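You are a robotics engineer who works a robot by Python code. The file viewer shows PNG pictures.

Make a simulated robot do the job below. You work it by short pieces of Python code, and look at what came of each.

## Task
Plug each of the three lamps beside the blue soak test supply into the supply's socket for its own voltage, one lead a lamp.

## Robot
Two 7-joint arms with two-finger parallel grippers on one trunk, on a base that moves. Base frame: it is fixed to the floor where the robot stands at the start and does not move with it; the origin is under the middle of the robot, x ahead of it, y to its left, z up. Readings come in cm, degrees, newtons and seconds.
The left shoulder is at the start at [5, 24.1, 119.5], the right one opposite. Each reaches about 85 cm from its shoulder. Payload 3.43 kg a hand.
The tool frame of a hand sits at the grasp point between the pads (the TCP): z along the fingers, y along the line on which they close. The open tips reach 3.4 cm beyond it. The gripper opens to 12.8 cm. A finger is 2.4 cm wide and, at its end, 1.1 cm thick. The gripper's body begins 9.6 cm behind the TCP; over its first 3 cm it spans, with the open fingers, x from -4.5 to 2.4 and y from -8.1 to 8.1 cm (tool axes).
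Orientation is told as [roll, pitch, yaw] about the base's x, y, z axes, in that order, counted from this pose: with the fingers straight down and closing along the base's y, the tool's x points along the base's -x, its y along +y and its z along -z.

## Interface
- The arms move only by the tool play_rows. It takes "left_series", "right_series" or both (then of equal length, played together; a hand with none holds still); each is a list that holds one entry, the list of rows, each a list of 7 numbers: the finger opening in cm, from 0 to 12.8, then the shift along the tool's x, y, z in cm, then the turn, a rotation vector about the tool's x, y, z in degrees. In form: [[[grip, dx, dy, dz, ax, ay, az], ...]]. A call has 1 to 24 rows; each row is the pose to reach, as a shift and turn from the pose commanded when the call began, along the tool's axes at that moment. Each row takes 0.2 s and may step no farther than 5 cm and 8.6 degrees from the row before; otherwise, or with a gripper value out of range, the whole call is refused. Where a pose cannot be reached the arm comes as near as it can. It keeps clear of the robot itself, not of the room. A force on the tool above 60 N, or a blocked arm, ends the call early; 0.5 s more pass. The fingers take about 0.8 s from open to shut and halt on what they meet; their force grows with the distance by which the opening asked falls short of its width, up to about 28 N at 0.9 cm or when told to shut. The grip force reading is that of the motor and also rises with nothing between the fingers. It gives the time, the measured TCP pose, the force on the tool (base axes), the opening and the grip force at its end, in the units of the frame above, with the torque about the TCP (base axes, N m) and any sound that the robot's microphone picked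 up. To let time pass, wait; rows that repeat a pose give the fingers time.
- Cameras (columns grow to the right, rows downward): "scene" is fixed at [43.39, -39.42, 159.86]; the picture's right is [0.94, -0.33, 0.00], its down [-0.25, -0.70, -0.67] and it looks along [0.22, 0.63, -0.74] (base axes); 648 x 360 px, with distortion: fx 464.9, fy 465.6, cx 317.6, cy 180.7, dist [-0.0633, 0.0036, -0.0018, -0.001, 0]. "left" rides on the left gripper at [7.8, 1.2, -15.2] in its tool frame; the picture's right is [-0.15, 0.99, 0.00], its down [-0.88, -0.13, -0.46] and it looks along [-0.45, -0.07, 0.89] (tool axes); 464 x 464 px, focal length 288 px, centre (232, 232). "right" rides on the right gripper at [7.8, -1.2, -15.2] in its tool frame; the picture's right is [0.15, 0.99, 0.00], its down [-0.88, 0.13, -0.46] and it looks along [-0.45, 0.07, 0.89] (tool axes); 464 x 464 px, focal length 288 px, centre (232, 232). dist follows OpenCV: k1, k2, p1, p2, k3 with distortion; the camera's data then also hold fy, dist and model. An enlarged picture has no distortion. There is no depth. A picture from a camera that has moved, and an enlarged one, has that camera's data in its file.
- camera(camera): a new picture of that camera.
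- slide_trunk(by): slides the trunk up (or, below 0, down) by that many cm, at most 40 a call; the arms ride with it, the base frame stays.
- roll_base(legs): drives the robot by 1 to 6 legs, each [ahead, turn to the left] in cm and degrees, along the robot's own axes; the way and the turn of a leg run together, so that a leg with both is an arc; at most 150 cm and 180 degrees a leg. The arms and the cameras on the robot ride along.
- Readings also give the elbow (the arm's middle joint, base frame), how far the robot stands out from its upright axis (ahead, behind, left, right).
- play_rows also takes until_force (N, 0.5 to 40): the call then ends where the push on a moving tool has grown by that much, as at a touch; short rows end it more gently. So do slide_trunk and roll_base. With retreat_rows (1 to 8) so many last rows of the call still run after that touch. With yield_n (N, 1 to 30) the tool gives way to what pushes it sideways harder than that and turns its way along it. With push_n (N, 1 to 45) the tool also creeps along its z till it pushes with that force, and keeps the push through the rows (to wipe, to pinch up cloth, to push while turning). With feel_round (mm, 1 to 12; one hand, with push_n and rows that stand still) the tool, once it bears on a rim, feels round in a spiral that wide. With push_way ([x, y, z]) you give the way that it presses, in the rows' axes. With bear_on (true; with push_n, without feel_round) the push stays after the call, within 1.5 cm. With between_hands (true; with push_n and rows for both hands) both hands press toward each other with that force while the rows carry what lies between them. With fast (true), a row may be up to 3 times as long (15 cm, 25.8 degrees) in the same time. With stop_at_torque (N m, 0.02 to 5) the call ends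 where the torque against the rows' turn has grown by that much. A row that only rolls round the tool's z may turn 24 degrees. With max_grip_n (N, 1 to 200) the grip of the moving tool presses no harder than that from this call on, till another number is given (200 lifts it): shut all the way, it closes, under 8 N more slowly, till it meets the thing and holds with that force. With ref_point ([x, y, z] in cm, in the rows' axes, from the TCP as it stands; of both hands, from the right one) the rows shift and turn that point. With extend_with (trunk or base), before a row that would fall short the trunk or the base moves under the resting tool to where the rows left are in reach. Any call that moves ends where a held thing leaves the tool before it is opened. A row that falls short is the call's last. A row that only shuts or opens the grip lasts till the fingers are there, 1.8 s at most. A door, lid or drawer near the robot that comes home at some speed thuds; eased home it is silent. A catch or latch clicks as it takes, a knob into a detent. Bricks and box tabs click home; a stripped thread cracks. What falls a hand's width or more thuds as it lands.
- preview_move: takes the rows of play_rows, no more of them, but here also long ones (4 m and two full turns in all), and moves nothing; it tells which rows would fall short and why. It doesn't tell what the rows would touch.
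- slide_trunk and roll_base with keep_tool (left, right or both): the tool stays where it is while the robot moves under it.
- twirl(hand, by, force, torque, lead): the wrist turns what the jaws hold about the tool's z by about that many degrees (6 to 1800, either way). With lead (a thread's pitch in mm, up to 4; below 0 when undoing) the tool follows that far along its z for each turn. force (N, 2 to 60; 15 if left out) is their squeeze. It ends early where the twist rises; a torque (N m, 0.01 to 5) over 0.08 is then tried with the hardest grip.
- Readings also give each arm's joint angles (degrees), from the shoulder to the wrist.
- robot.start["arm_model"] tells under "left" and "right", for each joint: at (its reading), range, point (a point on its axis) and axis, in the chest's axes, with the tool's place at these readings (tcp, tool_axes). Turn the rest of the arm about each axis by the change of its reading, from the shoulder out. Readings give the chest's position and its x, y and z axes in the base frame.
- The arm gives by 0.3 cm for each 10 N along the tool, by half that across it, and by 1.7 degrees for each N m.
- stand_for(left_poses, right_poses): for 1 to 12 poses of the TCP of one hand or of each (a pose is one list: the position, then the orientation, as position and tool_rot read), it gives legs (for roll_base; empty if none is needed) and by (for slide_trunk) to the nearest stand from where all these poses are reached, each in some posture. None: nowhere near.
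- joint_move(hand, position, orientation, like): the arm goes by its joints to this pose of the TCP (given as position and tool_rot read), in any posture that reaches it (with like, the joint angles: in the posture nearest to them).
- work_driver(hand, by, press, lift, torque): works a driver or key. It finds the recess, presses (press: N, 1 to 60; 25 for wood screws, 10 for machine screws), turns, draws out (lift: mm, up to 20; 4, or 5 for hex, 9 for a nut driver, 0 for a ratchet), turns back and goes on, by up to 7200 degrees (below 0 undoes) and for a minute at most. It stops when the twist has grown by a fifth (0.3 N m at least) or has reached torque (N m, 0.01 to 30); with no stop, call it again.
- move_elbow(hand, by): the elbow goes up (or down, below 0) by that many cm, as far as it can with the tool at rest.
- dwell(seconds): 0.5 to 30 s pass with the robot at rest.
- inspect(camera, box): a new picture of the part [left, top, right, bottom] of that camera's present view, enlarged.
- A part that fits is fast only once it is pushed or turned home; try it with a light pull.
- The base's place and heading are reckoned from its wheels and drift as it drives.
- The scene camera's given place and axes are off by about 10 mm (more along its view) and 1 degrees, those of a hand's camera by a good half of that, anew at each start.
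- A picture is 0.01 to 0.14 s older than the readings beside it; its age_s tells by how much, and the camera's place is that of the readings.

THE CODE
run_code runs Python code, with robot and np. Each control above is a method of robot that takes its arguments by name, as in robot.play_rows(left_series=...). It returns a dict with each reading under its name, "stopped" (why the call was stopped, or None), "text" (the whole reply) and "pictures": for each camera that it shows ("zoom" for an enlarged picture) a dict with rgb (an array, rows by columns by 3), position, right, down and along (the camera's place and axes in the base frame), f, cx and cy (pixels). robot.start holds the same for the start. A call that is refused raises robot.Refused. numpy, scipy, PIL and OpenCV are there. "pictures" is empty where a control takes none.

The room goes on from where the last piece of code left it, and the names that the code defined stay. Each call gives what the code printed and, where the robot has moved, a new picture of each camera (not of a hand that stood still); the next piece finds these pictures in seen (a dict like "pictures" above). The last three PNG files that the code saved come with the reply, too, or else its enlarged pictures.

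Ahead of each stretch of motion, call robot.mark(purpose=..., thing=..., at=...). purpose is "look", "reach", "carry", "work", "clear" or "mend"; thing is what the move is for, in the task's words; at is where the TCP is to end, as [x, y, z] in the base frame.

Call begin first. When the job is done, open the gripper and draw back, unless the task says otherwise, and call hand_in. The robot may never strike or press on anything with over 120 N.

Request:
begin()

```text
The code runs in /workdir/runs/start0.
clock: 0.0
left_position: [39.51, 19.35, 118.75]
left_tool_rot: [0.0, 0.0, 0.0]
left_force: [0.6, -0.4, -0.4]
left_ft_torque: [0.02, 0.0, 0.0]
left_gripper_width: 12.79
left_finger_force: 0.0
left_joint angles: [114.2, 42.5, -77.6, 101.4, -65.0, 113.4, -113.8]
left_elbow: [26.82, 43.71, 129.73]
right_position: [36.1, -9.09, 118.89]
right_tool_rot: [-0.1, 0.0, 0.0]
right_force: [0.4, 0.6, -1.0]
right_ft_torque: [0.01, 0.03, -0.04]
right_gripper_width: 12.8
right_finger_force: 0.1
right_joint angles: [110.5, 26.2, -70.3, 101.9, -64.1, 112.8, -95.8]
right_elbow: [31.39, -36.02, 130.24]
trunk travel left (down, up): [-36.6, 3.5]
robot x, y, heading: [-0.36, -0.03, -0.1]
stands out: [44.0, 28.0, 50.3, 42.6]
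chest position: [0.06, 0.05, 119.43]
chest axes: [[1.0, 0.0, 0.0], [0.0, 1.0, 0.0], [0.0, 0.0, 1.0]]
at 0 s; pictures: scene, right, left
```

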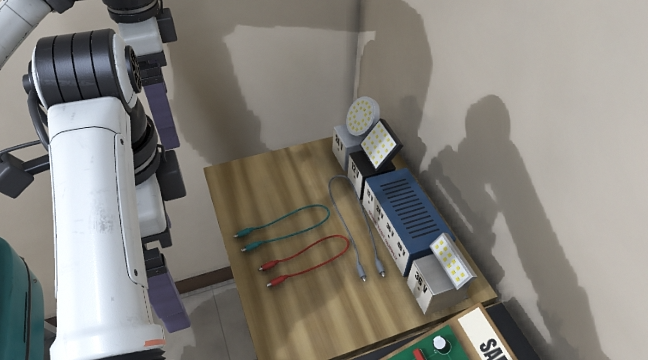

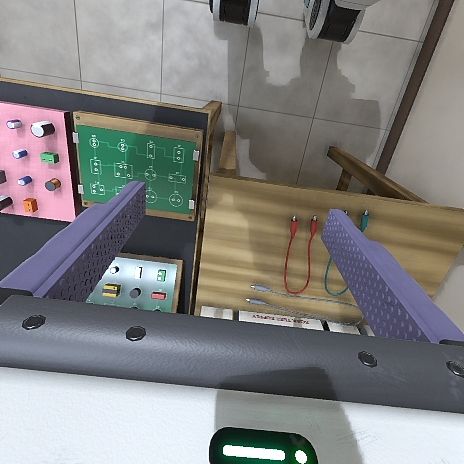

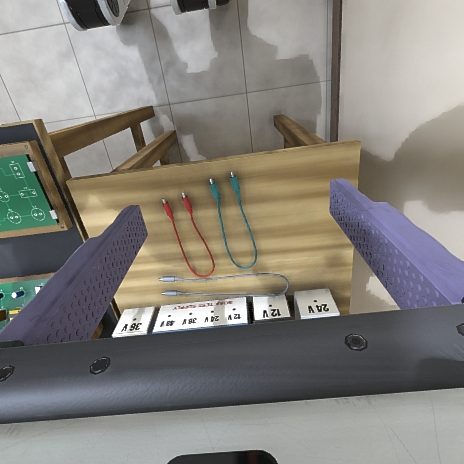

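```python
from PIL import Image
import cv2, json
print(robot.start.keys())
for k,v in robot.start['pictures'].items():
    print(k,{a:b for a,b in v.items() if a!='rgb'})
print(robot.start['arm_model'])
z=robot.inspect(camera='scene',box=[320,80,500,330])
Image.fromarray(z['pictures']['zoom']['rgb']).save('a.png')
print({a:b for a,b in z['pictures']['zoom'].items() if a!='rgb'}, z['pictures']['zoom']['rgb'].shape)
z=robot.inspect(camera='left',box=[100,240,360,350])
Image.fromarray(z['pictures']['zoom']['rgb']).save('b.png')
print({a:b for a,b in z['pictures']['zoom'].items() if a!='rgb'}, z['pictures']['zoom']['rgb'].shape)
z=robot.inspect(camera='scene',box=[220,170,400,300])
Image.fromarray(z['pictures']['zoom']['rgb']).save('c.png')
```

```text
dict_keys(['stopped', 'text', 'clock', 'left_position', 'left_tool_rot', 'left_force', 'left_ft_torque', 'left_gripper_width', 'left_finger_force', 'left_joint angles', 'left_elbow', 'right_position', 'right_tool_rot', 'right_force', 'right_ft_torque', 'right_gripper_width', 'right_finger_force', 'right_joint angles', 'right_elbow', 'trunk travel left (down, up)', 'robot x, y, heading', 'stands out', 'chest position', 'chest axes', 'pictures', 'arm_model'])
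scene {'position': array([ 43.39, -39.42, 159.86]), 'right': array([ 0.9432, -0.3321,  0.    ]), 'down': array([-0.2462, -0.6991, -0.6713]), 'along': array([ 0.223 ,  0.6332, -0.7412]), 'f': 464.9, 'cx': 317.6, 'cy': 180.7, 'fy': 465.6, 'dist': array([-0.0633,  0.0036, -0.0018, -0.001 ,  0.    ]), 'model': 'radial', 'age_s': 0.088}
right {'position': array([ 28.38, -10.25, 134.47]), 'right': array([-0.1445,  0.9895,  0.0016]), 'down': array([0.8808, 0.1279, 0.4558]), 'along': array([ 0.4509,  0.0673, -0.89  ]), 'f': 288.4, 'cx': 232.0, 'cy': 232.0, 'age_s': 0.084}
left {'position': array([ 31.81,  20.61, 133.97]), 'right': array([ 1.452e-01,  9.894e-01, -1.000e-04]), 'down': array([ 0.8801, -0.1291,  0.4569]), 'along': array([ 0.4521, -0.0665, -0.8895]), 'f': 288.4, 'cx': 232.0, 'cy': 232.0, 'age_s': 0.07}
{'left': {'at': [114.16, 42.47, -77.6, 101.44, -64.98, 113.36, -113.78], 'range': [[-66.0, 170.0], [-23.0, 147.0], [-147.0, 147.0], [2.0, 144.0], [-164.0, 164.0], [-115.0, 115.0], [-172.0, 172.0]], 'point': [[5.0, 17.68, 0.0], [5.0, 24.12, 0.0], [11.26, 30.39, 2.81], [26.89, 43.61, 10.29], [31.97, 36.58, 14.87], [39.52, 19.44, 22.97], [39.52, 19.44, 17.47]], 'axis': [[0.0, -1.0, 0.0], [-0.4092, 0.0, 0.9124], [-0.673, -0.6752, -0.3018], [0.532, -0.1584, -0.8318], [-0.3702, 0.84, -0.3967], [0.9151, 0.4032, 0.0], [-0.0001, 0.0002, 1.0]], 'slides': [False, False, False, False, False, False, False], 'tcp': [39.52, 19.44, -0.63], 'tool_axes': [[-1.0, 0.0, -0.0001], [0.0, 1.0, -0.0002], [0.0001, -0.0002, -1.0]]}, 'right': {'at': [110.55, 26.24, -70.3, 101.85, -64.08, 112.77, -95.8], 'range': [[-66.0, 170.0], [-23.0, 147.0], [-147.0, 147.0], [2.0, 144.0], [-164.0, 164.0], [-115.0, 115.0], [-172.0, 172.0]], 'point': [[5.0, -17.67, 0.0], [5.0, -24.11, 0.0], [12.81, -28.23, 2.93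], [31.58, -36.13, 10.68], [34.23, -27.84, 15.21], [36.13, -9.13, 23.11], [36.13, -9.13, 17.61]], 'axis': [[0.0, -1.0, 0.0], [0.351, 0.0, -0.9364], [0.8399, -0.4421, 0.3148], [-0.47, -0.3023, 0.8293], [0.0931, 0.9173, 0.3872], [-0.9949, 0.1009, 0.0001], [0.0, 0.0001, -1.0]], 'slides': [False, False, False, False, False, False, False], 'tcp': [36.13, -9.13, -0.49], 'tool_axes': [[-1.0, -0.0001, 0.0], [-0.0001, 1.0, 0.0001], [0.0, 0.0001, -1.0]]}}
{'position': array([ 43.39, -39.42, 159.86]), 'right': array([ 0.9432, -0.3321,  0.    ]), 'down': array([-0.2462, -0.6991, -0.6713]), 'along': array([ 0.223 ,  0.6332, -0.7412]), 'f': 657.9, 'cx': 190.5, 'cy': 143.9, 'age_s': 0.088} (359, 648, 3)
{'position': array([ 31.81,  20.61, 133.97]), 'right': array([ 1.452e-01,  9.894e-01, -1.000e-04]), 'down': array([ 0.8801, -0.1291,  0.4569]), 'along': array([ 0.4521, -0.0665, -0.8895]), 'f': 514.7, 'cx': 235.6, 'cy': 119.6, 'age_s': 0.07} (464, 464, 3)
at 0 s; pictures: a.png, b.png, c.png
```

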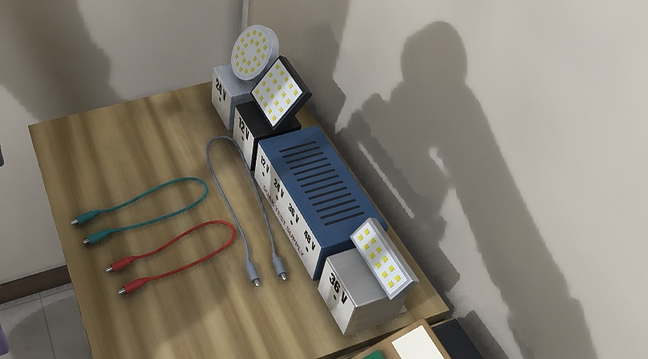

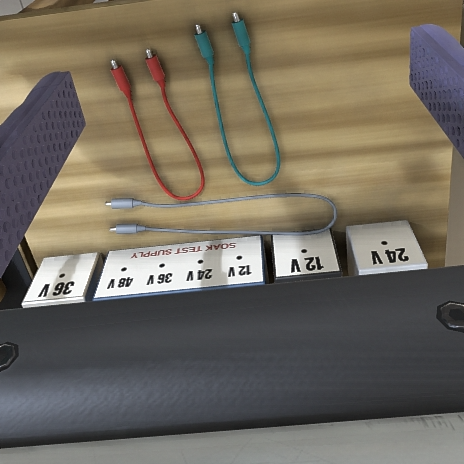

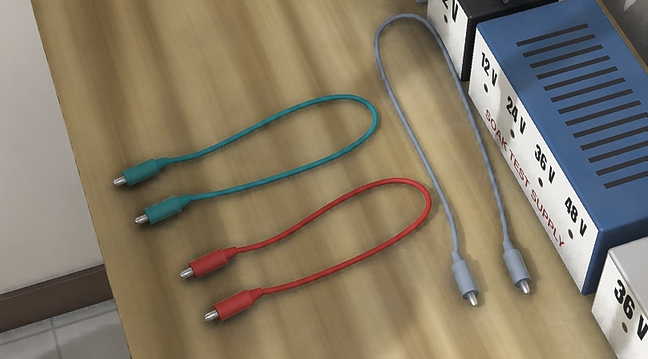

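```python
Z={}
def zoom(cam,box,name):
    z=robot.inspect(camera=cam,box=box)['pictures']['zoom']
    Z[name]=z
    Image.fromarray(z['rgb']).save(name+'.png')
    return z
def ray(p,u,v):
    if 'dist' in p:
        K=np.array([[p['f'],0,p['cx']],[0,p['fy'],p['cy']],[0,0,1]])
        x,y=cv2.undistortPoints(np.array([[[u,v]]],float),K,np.array(p['dist']))[0,0]
    else:
        x=(u-p['cx'])/p['f'];y=(v-p['cy'])/p['f']
    d=np.array(p['along'])+x*np.array(p['right'])+y*np.array(p['down'])
    return np.array(p['position'],float),d/np.linalg.norm(d)
def tri(rays):
    A=np.zeros((3,3));b=np.zeros(3)
    for o,d in rays:
        M=np.eye(3)-np.outer(d,d);A+=M;b+=M@o
    X=np.linalg.solve(A,b)
    return X,[float(np.linalg.norm(np.cross(X-o,d))) for o,d in rays]
def onz(p,u,v,z):
    o,d=ray(p,u,v);return o+d*(z-o[2])/d[2]
def proj(p,X):
    d=np.array(X,float)-p['position']
    x=d@p['right']/(d@p['along']);y=d@p['down']/(d@p['along'])
    return np.array([p['cx']+p['f']*x,p['cy']+p['f']*y])
def up(name,s=2):
    im=Image.fromarray(Z[name]['rgb']);im.resize((im.width*s,im.height*s),Image.LANCZOS).save(name+'.png')
zoom('left',[150,150,260,260],'l1');up('l1')
zoom('left',[105,240,225,360],'l2');up('l2')
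zoom('left',[222,240,342,360],'l3');up('l3')
```

```text
at 0 s; pictures: l1.png, l2.png, l3.png
```

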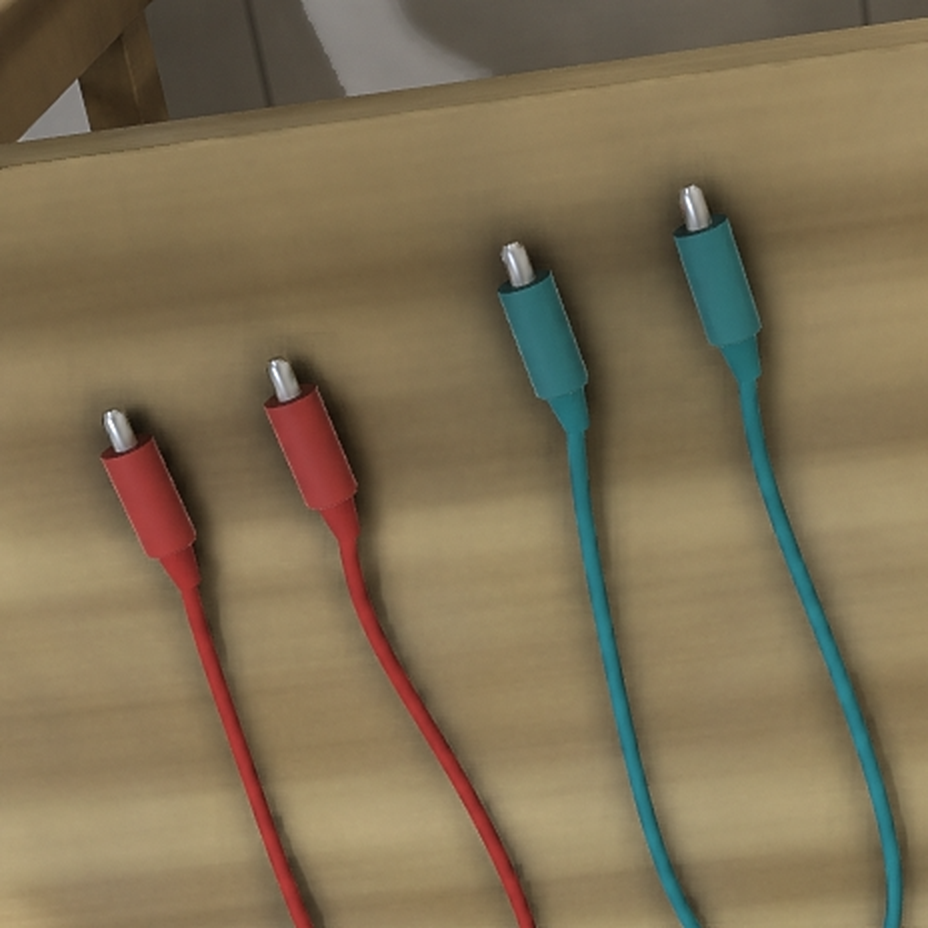

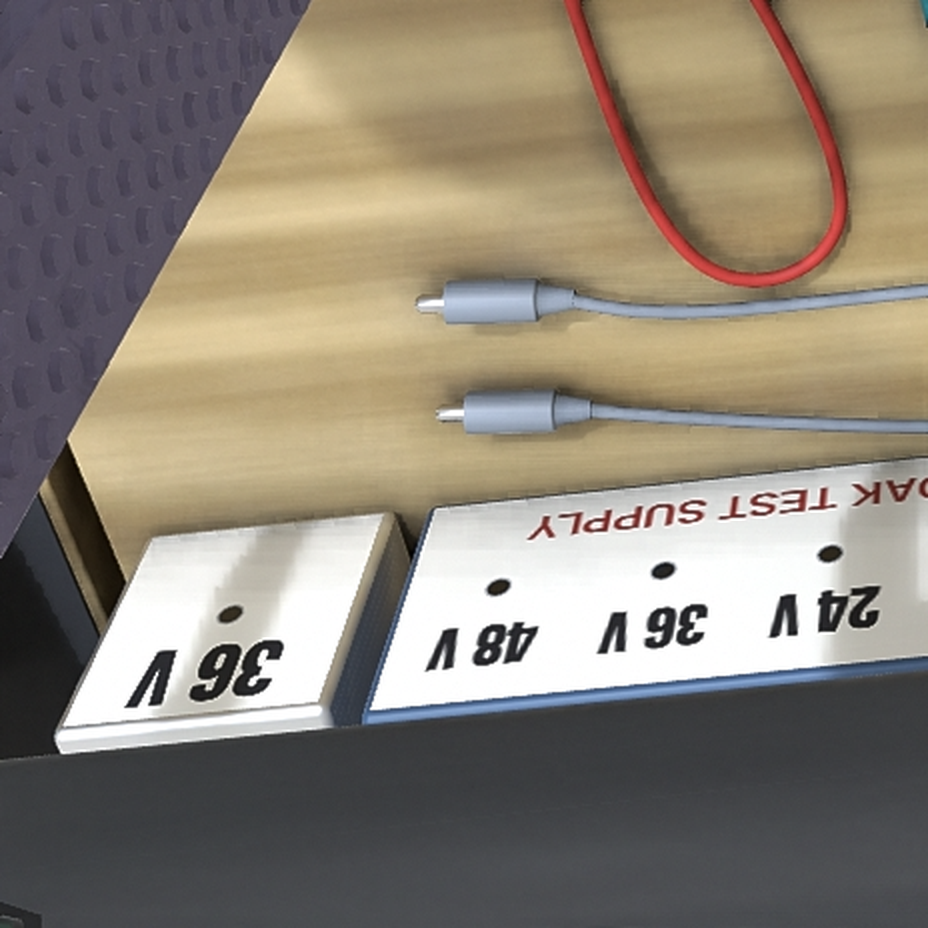

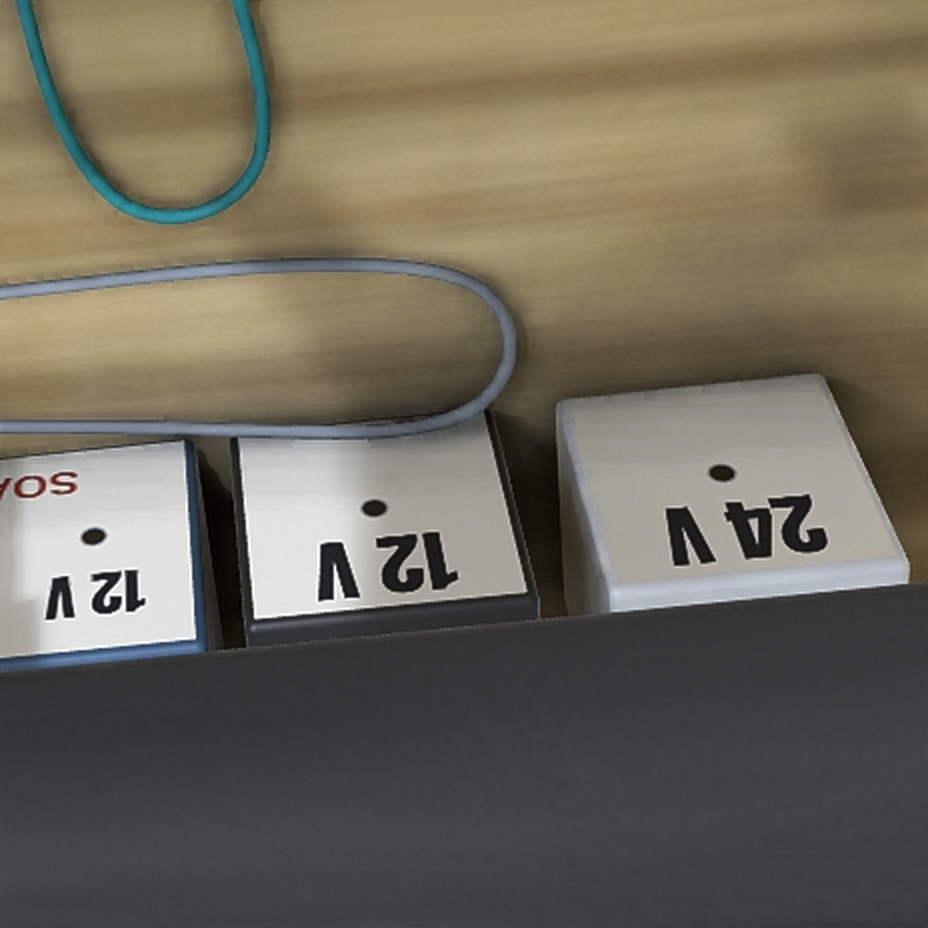

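```python
zoom('scene',[220,220,328,295],'s1');up('s1')
zoom('scene',[325,130,435,215],'s2');up('s2')
zoom('scene',[345,205,455,320],'s3');up('s3')
```

```text
at 0 s; pictures: s1.png, s2.png, s3.png
```

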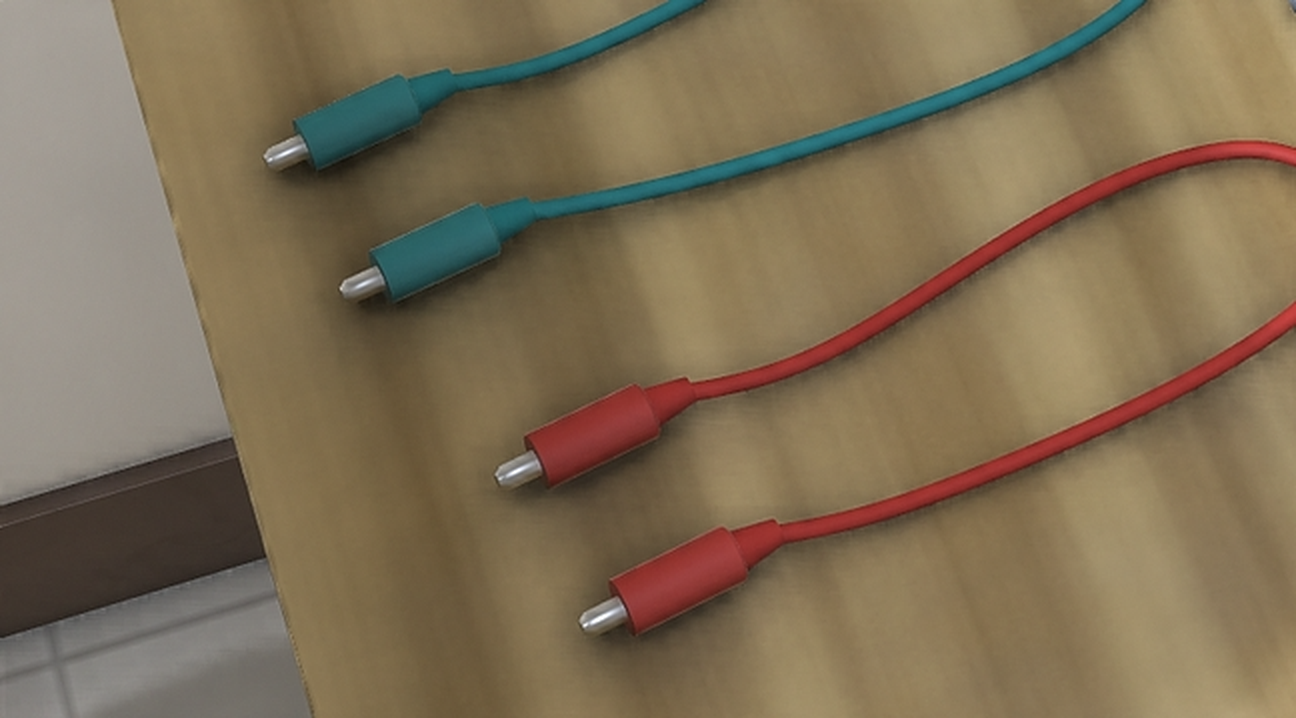

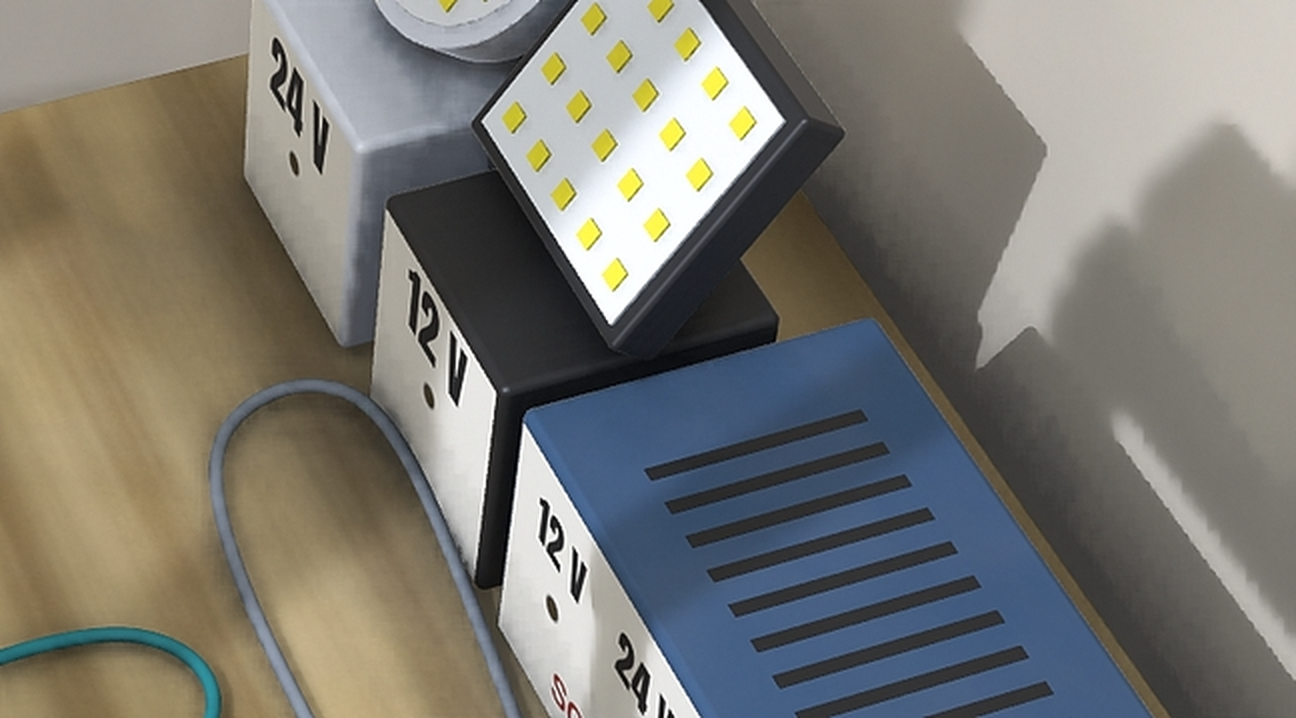

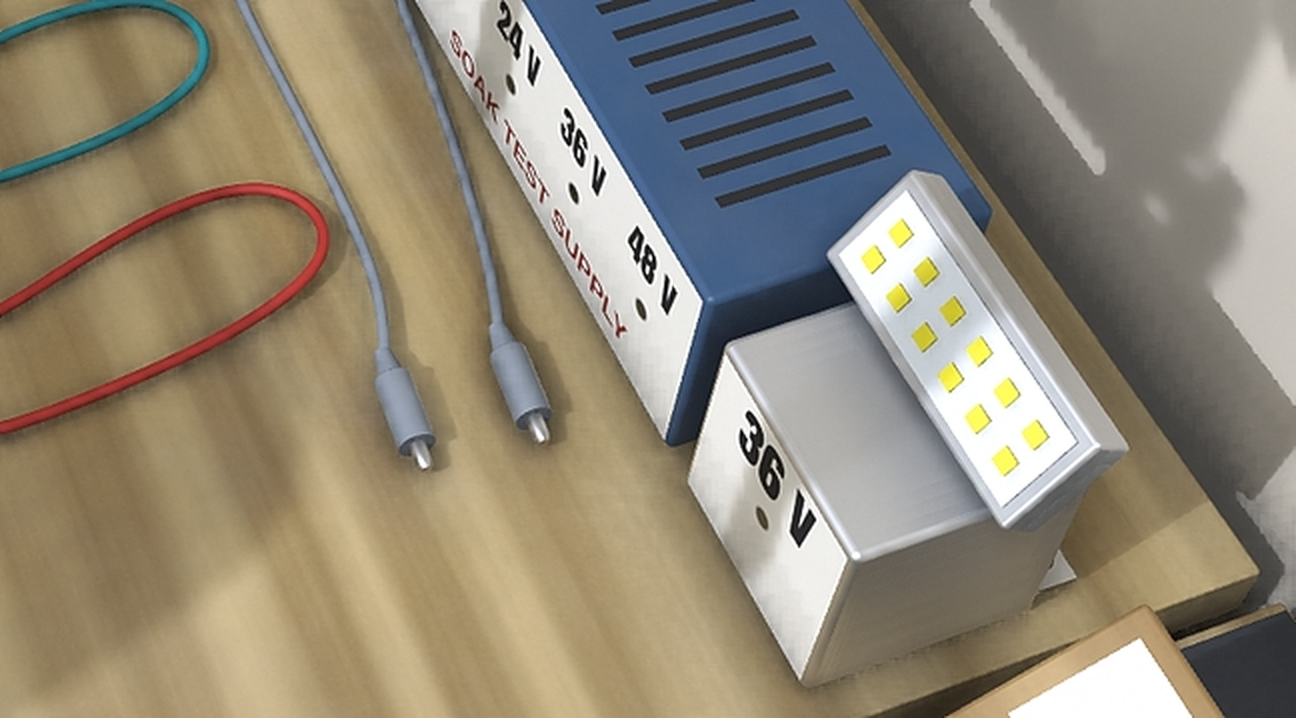

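```python
zoom('right',[275,190,385,300],'r1');up('r1')
zoom('right',[195,240,315,360],'r2');up('r2')
```

```text
at 0 s; pictures: r1.png, r2.png
```

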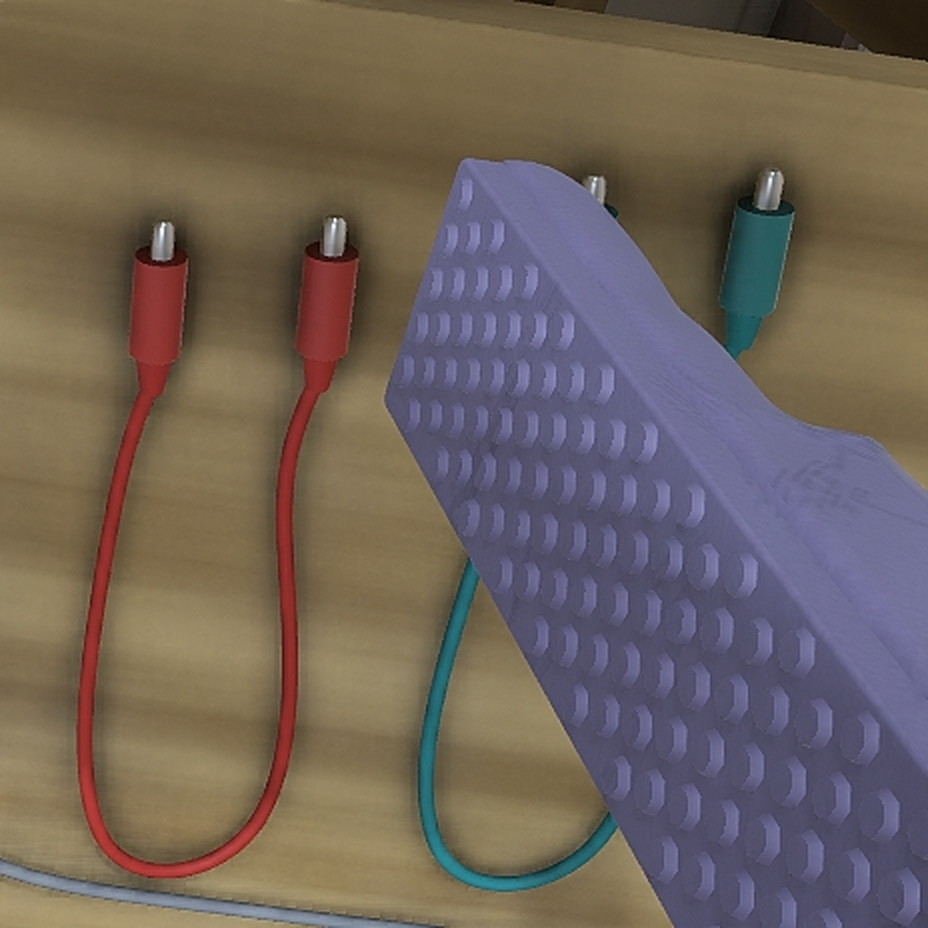

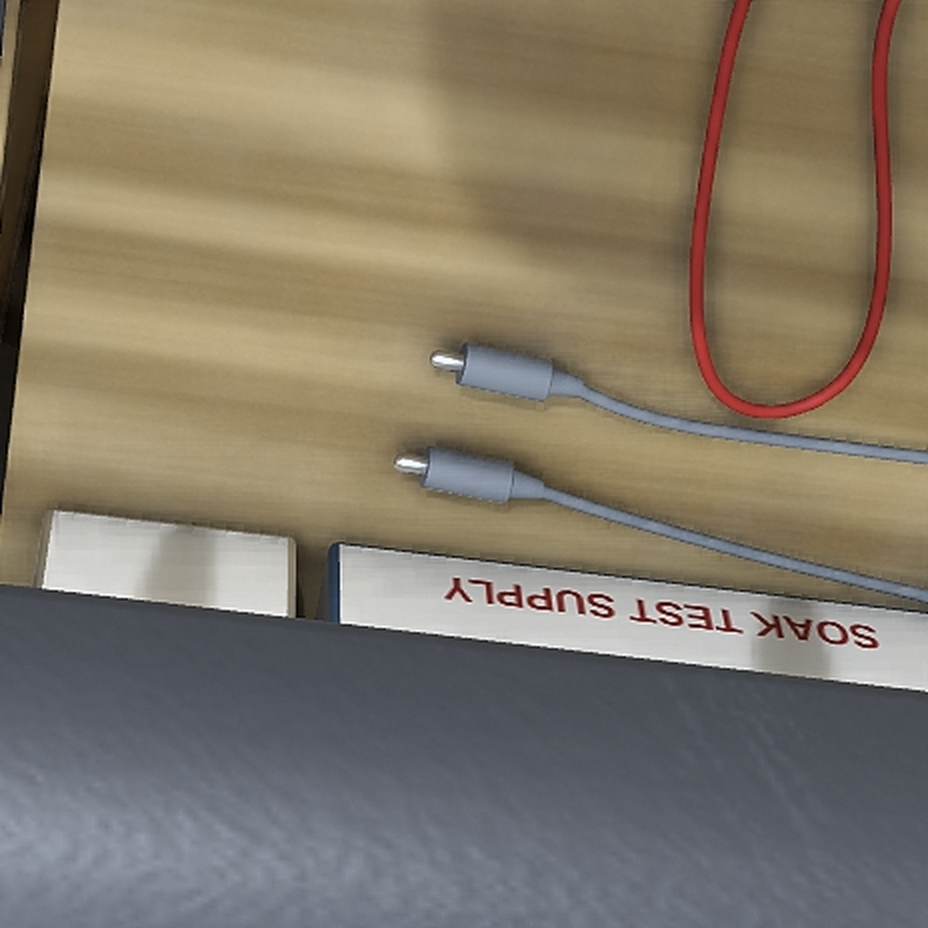

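```python
from scipy.spatial.transform import Rotation as Rot
from scipy.optimize import least_squares
obs={
'rA_t':[('l1',113,410),('s1',580,624),('r1',164,222)],
'rB_t':[('l1',276,359),('s1',496,477),('r1',336,216)],
'tA_t':[('l1',512,243),('s1',341,290),('r1',596,176)],
'tB_t':[('l1',691,185),('s1',264,159),('r1',772,168)],
'gA_t':[('l2',416,304),('s3',424,468),('r2',431,359)],
'gB_t':[('l2',436,414),('s3',542,442),('r2',395,462)],
'rA_e':[('l1',189,586),('s1',779,532),('r1',150,394)],
'rB_e':[('l1',347,537),('s1',692,390),('r1',317,391)],
'tA_e':[('l1',575,430),('s1',533,210)],
'tB_e':[('l1',748,379),('s1',453,80),('r1',738,350)],
'gA_e':[('l2',574,299),('s3',385,350),('r2',582,388)],
'gB_e':[('l2',590,409),('s3',498,324),('r2',544,490)],
'L36':[('l2',231,614),('s3',763,518)],
'S48':[('l2',498,587),('s3',642,308)],
'S36':[('l2',663,570),('s3',574,193)],
'S24':[('l2',830,553),('s3',511,84)],
'S12':[('l3',93,537),('s2',552,608)],
'L12':[('l3',373,508),('s2',429,396)],
'L24':[('l3',721,473),('s2',294,163)],
'Sbot':[('l2',432,508),('s3',670,445),('r2',335,544)],
'Stop':[('l2',366,716),('s3',707,302)],
'L36botR':[('l2',152,537),('s3',806,686),('r2',50,511)],
'L36botL':[('l2',392,513),('s3',689,482),('r2',293,538)],
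'L36topR':[('l2',58,738),('s3',856,558)],
'L24botL':[('l3',822,375),('s2',245,176)],
'L24botR':[('l3',558,402),('s2',343,346)],
}
def px(u): return (u+0.5)/2-0.5
P0={}
for k,o in obs.items():
    X,e=tri([ray(Z[n],u/2,v/2) for n,u,v in o]);P0[k]=X
    print(k,X.round(2),np.round(e,2))
keys=list(obs)
def corr(p,c):
    R=Rot.from_rotvec(np.radians(c[3:])).as_matrix()
    q=dict(p);q['position']=p['position']+c[:3]
    for a in('right','down','along'):q[a]=R@p[a]
    return q
def res(x):
    C={'s':x[:6],'l':x[6:12],'r':x[12:18]};r=[]
    for i,k in enumerate(keys):
        X=x[18+3*i:21+3*i]
        for n,u,v in obs[k]:
            r+=list((proj(corr(Z[n],C[n[0]]),X)-np.array([u,v])/2)/1.0)
    r+=list(x[:6]/np.array([.7,.7,.7,.6,.6,.6]))+list(x[6:18]/.35)
    zs=[x[18+3*i+2] for i,k in enumerate(keys) if k.endswith('_t')]
    r+=list((np.array(zs)-np.mean(zs))/0.05)
    zs=[x[18+3*i+2] for i,k in enumerate(keys) if 'bot' in k]
    r+=list((np.array(zs)-np.mean(zs))/0.1)
    return np.array(r)
s=least_squares(res,np.r_[np.zeros(18),np.concatenate([P0[k] for k in keys])])
print(s.x[:18].reshape(3,6).round(2),s.cost)
P={k:s.x[18+3*i:21+3*i] for i,k in enumerate(keys)}
C0=s.x[:18].reshape(3,6)
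for k in keys:print(k,P[k].round(2))
for k in ['rA','rB','tA','tB','gA','gB']:
    d=P[k+'_t']-P[k+'_e'];print(k,np.linalg.norm(d).round(2),np.degrees(np.arctan2(d[1],d[0])).round(1))
```

```text
rA_t [49.06  5.02 82.8 ] [0.11 0.29 0.36]
rB_t [48.37  8.88 82.75] [0.05 0.35 0.39]
tA_t [46.53 14.48 82.65] [0.03 0.47 0.46]
tB_t [45.8  18.47 82.5 ] [0.07 0.56 0.49]
gA_t [66.53 -0.5  83.48] [0.1  0.34 0.33]
gB_t [70.25 -0.9  83.59] [0.11 0.37 0.33]
rA_e [53.4   5.69 82.94] [0.06 0.39 0.41]
rB_e [52.72  9.55 82.91] [0.05 0.47 0.48]
tA_e [50.83 15.02 82.28] [0.27 0.27]
tB_e [50.19 19.06 82.83] [0.12 0.7  0.59]
gA_e [67.06  3.89 83.34] [0.06 0.38 0.35]
gB_e [70.74  3.51 83.52] [0.08 0.4  0.35]
L36 [73.85 -7.02 86.7 ] [0.1 0.1]
S48 [73.87  0.63 86.63] [0.22 0.22]
S36 [73.88  5.28 86.55] [0.32 0.32]
S24 [73.9   9.96 86.49] [0.4 0.4]
S12 [73.87 14.61 86.51] [0.49 0.49]
L12 [73.85 22.28 86.45] [0.62 0.62]
L24 [73.79 31.6  86.48] [0.78 0.78]
Sbot [74.01 -2.09 83.14] [0.09 0.33 0.31]
Stop [73.95 -2.12 90.88] [0.22 0.22]
L36botR [ 73.99 -10.59  83.16] [0.13 0.16 0.25]
L36botL [74.05 -3.35 83.04] [0.1  0.36 0.3 ]
L36topR [ 74.   -10.64  90.59] [0.08 0.08]
L24botL [73.94 35.36 82.64] [0.89 0.89]
L24botR [73.96 27.98 82.71] [0.71 0.71]
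[[-0.83 -0.43  0.81  0.67 -0.1  -0.65]
 [ 0.26 -0.22 -0.21 -0.48  0.15  0.51]
 [-0.05  0.33  0.   -0.17  0.04 -0.01]] 20.24908475535183
rA_t [48.68  5.02 84.3 ]
rB_t [47.99  8.79 84.31]
tA_t [46.16 14.23 84.33]
tB_t [45.43 18.08 84.31]
gA_t [66.14 -0.34 84.32]
gB_t [69.91 -0.73 84.32]
rA_e [52.98  5.7  84.27]
rB_e [52.3   9.48 84.31]
tA_e [50.45 14.87 84.31]
tB_e [49.75 18.73 84.45]
gA_e [66.64  4.   84.22]
gB_e [70.37  3.63 84.28]
L36 [73.63 -6.77 87.43]
S48 [73.61  0.83 87.44]
S36 [73.6   5.45 87.42]
S24 [73.59 10.08 87.41]
S12 [73.55 14.69 87.46]
L12 [73.52 22.27 87.47]
L24 [73.46 31.48 87.53]
Sbot [73.7  -1.91 83.77]
Stop [73.76 -1.88 91.56]
L36botR [ 73.71 -10.37  83.75]
L36botL [73.73 -3.17 83.7 ]
L36topR [ 73.85 -10.38  91.18]
L24botL [73.59 35.16 83.78]
L24botR [73.6  27.87 83.82]
rA 4.36 -171.0
rB 4.36 -171.0
tA 4.33 -171.6
tB 4.37 -171.5
gA 4.36 -96.6
gB 4.39 -96.1
at 0 s; pictures: none, as the robot has not moved
```

```python
zoom('left',[140,160,300,320],'l4');up('l4')
zoom('scene',[110,60,230,170],'s4');up('s4')
zoom('scene',[120,230,220,345],'s5');up('s5')
L=corr(robot.start['pictures']['left'],C0[1]);S=corr(robot.start['pictures']['scene'],C0[0]);Rr=corr(robot.start['pictures']['right'],C0[2])
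print('table',onz(L,68,180,83.7),onz(L,360,142,83.7),onz(S,204,167,83.7),onz(S,497,296,83.7))
print('wall',onz(L,332,10,0),onz(L,331,135,0))
print('wheel',onz(L,200,11,5),onz(L,90,28,8),onz(Rr,232,25,5),onz(Rr,335,42,8))
print('legs',onz(L,280,117,0),onz(L,172,132,0),onz(L,150,108,0))
print('other table',onz(Rr,0,78,84),onz(Rr,212,100,84))
```

```text
table [ 43.13254091 -11.29141947  83.7       ] [43.44782656 40.02192796 83.7       ] [43.50471136 40.43942915 83.7       ] [ 88.13356203 -11.67520773  83.7       ]
wall [12.54413888 59.52542911  0.        ] [57.68959468 59.97064739  0.        ]
wheel [ 7.01976617 11.04263403  5.        ] [  6.99414355 -29.02096031   8.        ] [  8.94701238 -12.91827794   5.        ] [ 9.01618036 25.43596393  8.        ]
legs [47.1792341  38.05835728  0.        ] [46.91000155 -9.69409683  0.        ] [ 36.05093293 -16.78294279   0.        ]
other table [ 32.60616932 -45.59975989  84.        ] [ 30.94851165 -12.82277613  84.        ]
at 0 s; pictures: l4.png, s4.png, s5.png
```

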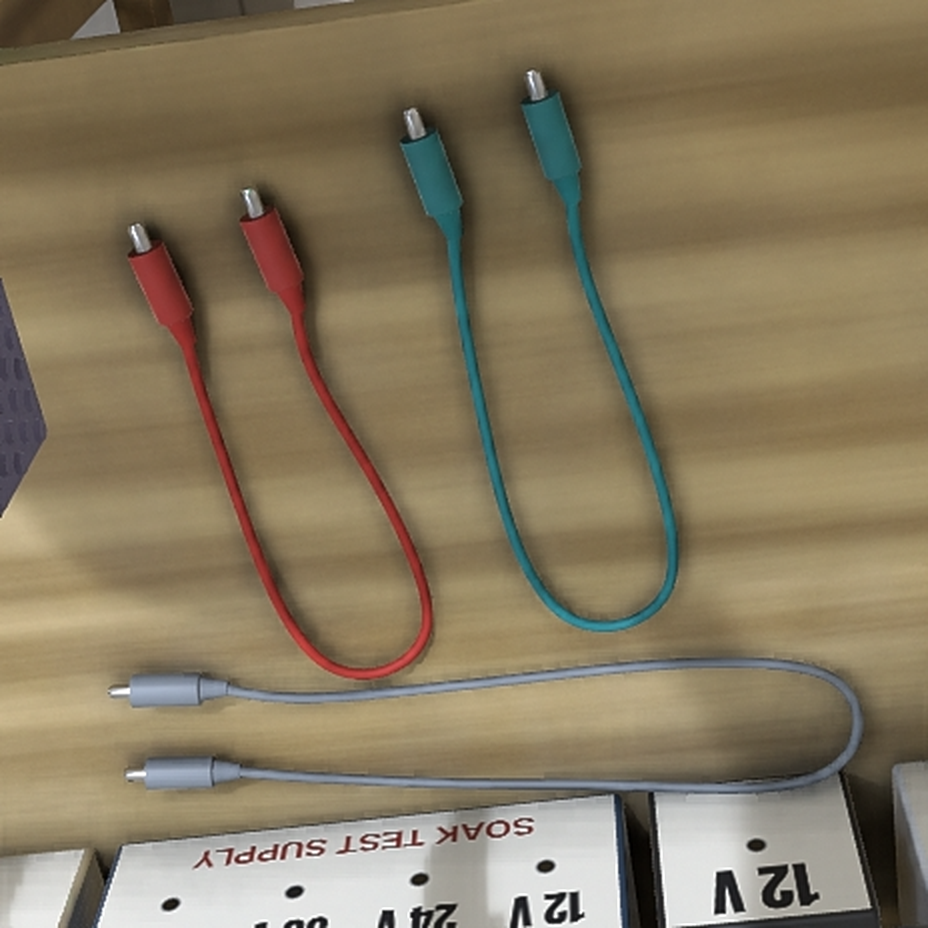

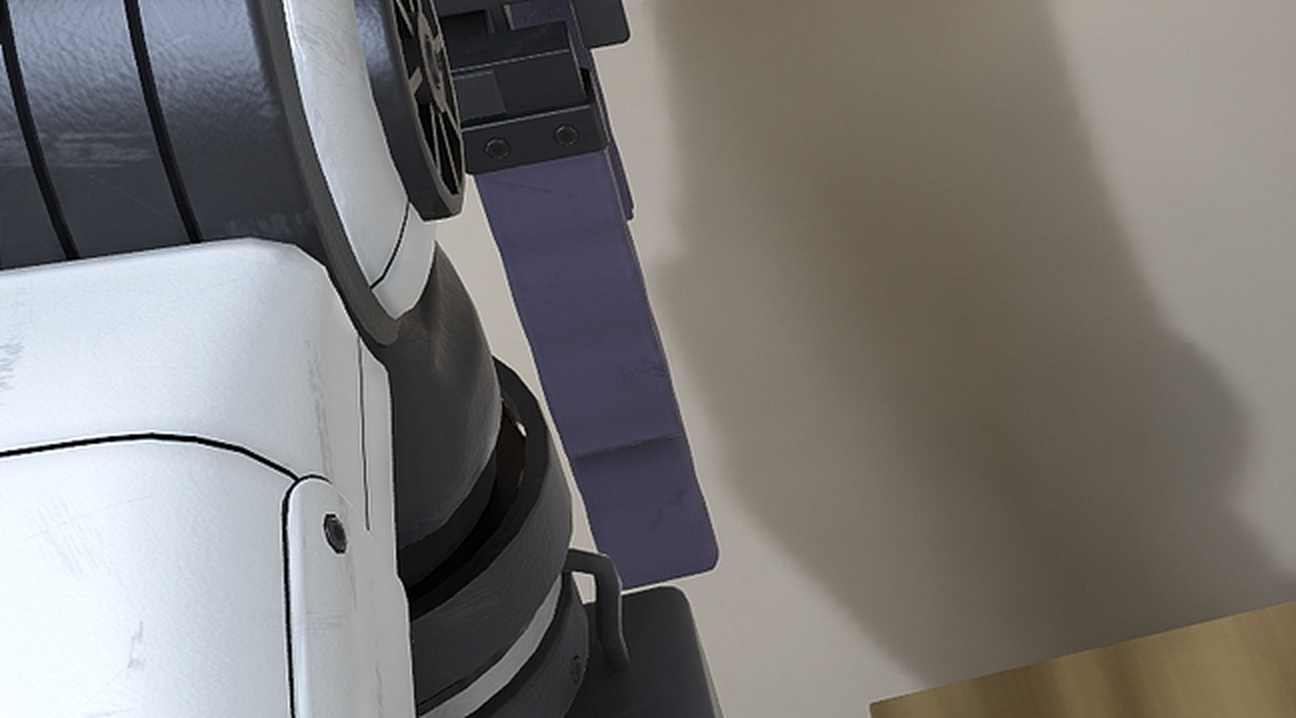

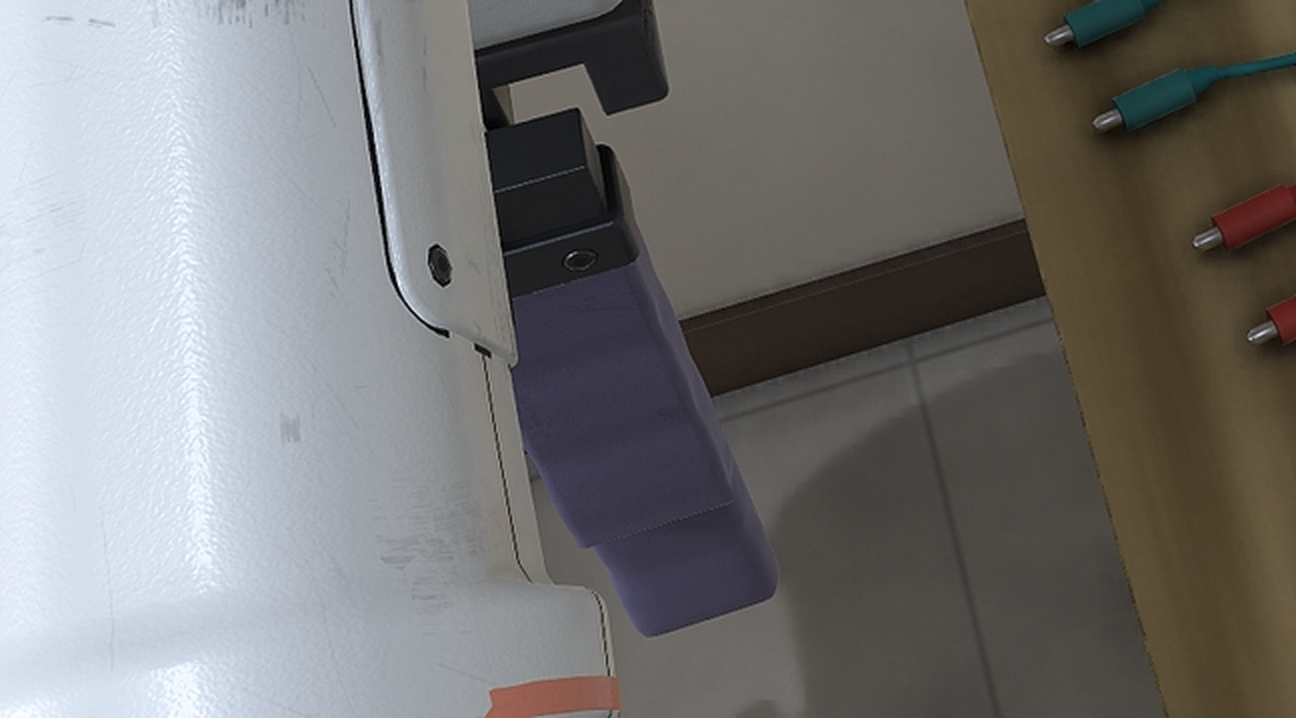

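```python
l4=corr(Z['l4'],C0[1])
cab={'red':[(187,347),(205,400),(232,480),(262,570),(290,630),(325,665),(365,676),(405,660),(427,620),(420,570),(385,490),(340,420),(308,365),(296,315)],
'teal':[(453,240),(462,330),(478,420),(500,510),(530,580),(565,618),(605,627),(645,615),(672,570),(668,520),(645,440),(610,340),(583,265),(573,203)],
'grey':[(226,689),(300,699),(400,692),(550,676),(700,663),(790,666),(840,685),(858,725),(840,765),(790,784),(700,788),(550,784),(400,779),(238,771)]}
for k,c in cab.items():
    X=np.array([onz(l4,u/2,v/2,83.9) for u,v in c]);print(k,np.linalg.norm(np.diff(X,axis=0),axis=1).sum().round(1),X[:,:2].round(1).tolist())
l1=corr(Z['l1'],C0[1])
a=onz(l1,498/2,295/2,84.3);b=onz(l1,553/2,271/2,84.3);c=onz(l1,537/2,397/2,84.3);d=onz(l1,589/2,380/2,84.3)
print('dia',np.linalg.norm(a-b),np.linalg.norm(c-d),'len',np.linalg.norm((a+b-c-d)/2),'pin',np.linalg.norm((a+b)/2-P['tA_t']))
AM=robot.start['arm_model']
R0=np.diag([-1.,1,-1])
def Rrpy(r): return Rot.from_euler('xyz',r,degrees=True).as_matrix()@R0
def rpy(R): return Rot.from_matrix(R@R0.T).as_euler('xyz',degrees=True)
def Ry(yaw,tilt,roll=0): return Rot.from_euler('z',yaw,degrees=True).as_matrix()@Rot.from_euler('x',roll,degrees=True).as_matrix()@Rot.from_euler('y',-tilt,degrees=True).as_matrix()@R0
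def fk(h,q):
    m=AM[h];R=np.eye(3);t=np.zeros(3);pts=[]
    for i in range(7):
        p=np.array(m['point'][i]);a=np.array(m['axis'][i])
        pts.append(R@p+t)
        Ri=Rot.from_rotvec(a/np.linalg.norm(a)*np.radians(q[i]-m['at'][i])).as_matrix()
        t=t+R@(p-Ri@p);R=R@Ri
    return R@np.array(m['tcp'])+t,R@np.array(m['tool_axes']).T,pts
def ik(h,p,R,base,q0):
    Rb=Rot.from_euler('z',base[3],degrees=True).as_matrix()
    pl=Rb.T@(np.array(p)-np.array(base[:3]));Rl=Rb.T@R
    rg=np.array(AM[h]['range'])
    def f(q):
        a,b,_=fk(h,q)
        return np.r_[a-pl,np.degrees(Rot.from_matrix(b@Rl.T).as_rotvec())*.5,(q-q0)*0.002]
    s=least_squares(f,np.clip(q0,rg[:,0]+1.1,rg[:,1]-1.1),bounds=(rg[:,0]+1,rg[:,1]-1),max_nfev=60)
    return s.x,np.linalg.norm(s.fun[:6]),Rb@fk(h,s.x)[2][3]+base[:3]
print(Ry(0,15)[:,2])
def tcp_for(tip,yaw,tilt,back=2.4,depth=2.85):
    R=Ry(yaw,tilt);d=np.array([np.cos(np.radians(yaw)),np.sin(np.radians(yaw)),0])
    return np.array(tip)-back*d-depth*R[:,2],R
for tilt in(10,20):
  for nm,(lp,rp) in {'a':([('tB_t',-171.5),('L12',0),('rB_t',-171),('S36',0)],[('gB_t',-96),('L24',0),('gA_t',-96),('S24',0),('tA_t',-171),('S12',0),('rA_t',-171),('L36',0)]),
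   'b':([('tB_t',-171.5),('L12',0),('rB_t',-171),('L24',0)],[('gB_t',-96),('S36',0),('gA_t',-96),('S24',0),('tA_t',-171),('S12',0),('rA_t',-171),('L36',0)])}.items():
    f=lambda l:[[*map(float,tcp_for(P[k],y,tilt)[0]),*map(float,rpy(Ry(y,tilt)))] for k,y in l]
    print(tilt,nm,robot.stand_for(left_poses=f(lp),right_poses=f(rp))['text'])
```

```text
red 31.1 [[53.2, 5.5], [55.2, 5.7], [58.3, 5.9], [62.0, 6.2], [64.6, 6.6], [66.3, 7.6], [67.0, 8.9], [66.5, 10.5], [64.8, 11.6], [62.7, 11.7], [59.4, 11.0], [56.5, 10.0], [54.4, 9.4], [52.6, 9.3]]
teal 34.3 [[50.7, 14.8], [53.8, 14.6], [57.1, 14.6], [60.7, 14.8], [63.7, 15.5], [65.4, 16.5], [66.0, 17.9], [65.6, 19.3], [63.9, 20.5], [61.8, 20.5], [58.6, 20.1], [54.8, 19.3], [52.1, 18.8], [50.0, 18.7]]
grey 49.4 [[66.9, 3.8], [67.7, 6.4], [67.8, 10.1], [67.8, 15.6], [68.0, 21.1], [68.5, 24.3], [69.6, 26.0], [71.5, 26.6], [73.3, 25.8], [73.9, 23.9], [73.7, 20.6], [72.8, 15.0], [71.8, 9.4], [70.6, 3.4]]
dia 1.2866946595936928 1.1921345647555925 len 2.4539783552179317 pin 0.9072597363534946
[ 0.25881905  0.         -0.96592583]
10 a legs: None
by: None
10 b legs: [[0.0, 33.7], [27.04, 0.0], [0.0, -33.7]]
by: 0.0
20 a legs: None
by: None
20 b legs: [[0.0, 33.7], [27.04, 0.0], [0.0, -33.7]]
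by: 0.0
at 0 s; pictures: scene
```

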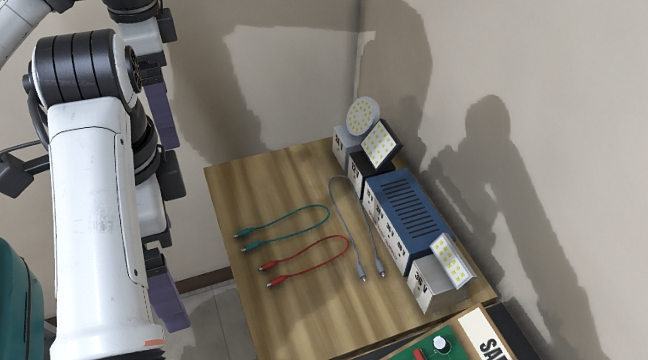

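```python
zoom('left',[0,0,232,232],'l5');up('l5')
zoom('right',[150,0,382,232],'r5');up('r5')
for u,v in[(44,300),(40,280),(30,260),(43,350)]:
    o,d=ray(S,u,v)
    print([(o+d*(y-o[1])/d[1]).round(1).tolist() for y in(-15,-5,5,15)])
for dx in (8,12,16,20,25):
    print(dx,robot.stand_for(left_poses=[[62+dx,24,95,0,0,0]],right_poses=[[62+dx,-24,95,0,0,0]])['text'].split('\n')[:2])
```

```text
[[27.5, -15.0, 126.6], [21.4, -5.0, 112.9], [15.4, 5.0, 99.2], [9.3, 15.0, 85.5]]
[[28.3, -15.0, 129.3], [22.6, -5.0, 116.7], [16.9, 5.0, 104.0], [11.2, 15.0, 91.4]]
[[28.7, -15.0, 131.9], [23.2, -5.0, 120.4], [17.6, 5.0, 108.8], [12.1, 15.0, 97.2]]
[[24.2, -15.0, 119.0], [16.8, -5.0, 102.2], [9.3, 5.0, 85.5], [1.9, 15.0, 68.7]]
8 ['legs: [[0.0, 33.7], [27.04, 0.0], [0.0, -33.7]]', 'by: 0.0']
12 ['legs: [[0.0, 33.7], [27.04, 0.0], [0.0, -33.7]]', 'by: 0.0']
16 ['legs: [[0.0, 33.7], [27.04, 0.0], [0.0, -33.7]]', 'by: 0.0']
20 ['legs: [[0.0, 33.7], [27.04, 0.0], [0.0, -33.7]]', 'by: 0.0']
25 ['legs: None', 'by: None']
at 0 s; pictures: scene, l5.png, r5.png
```

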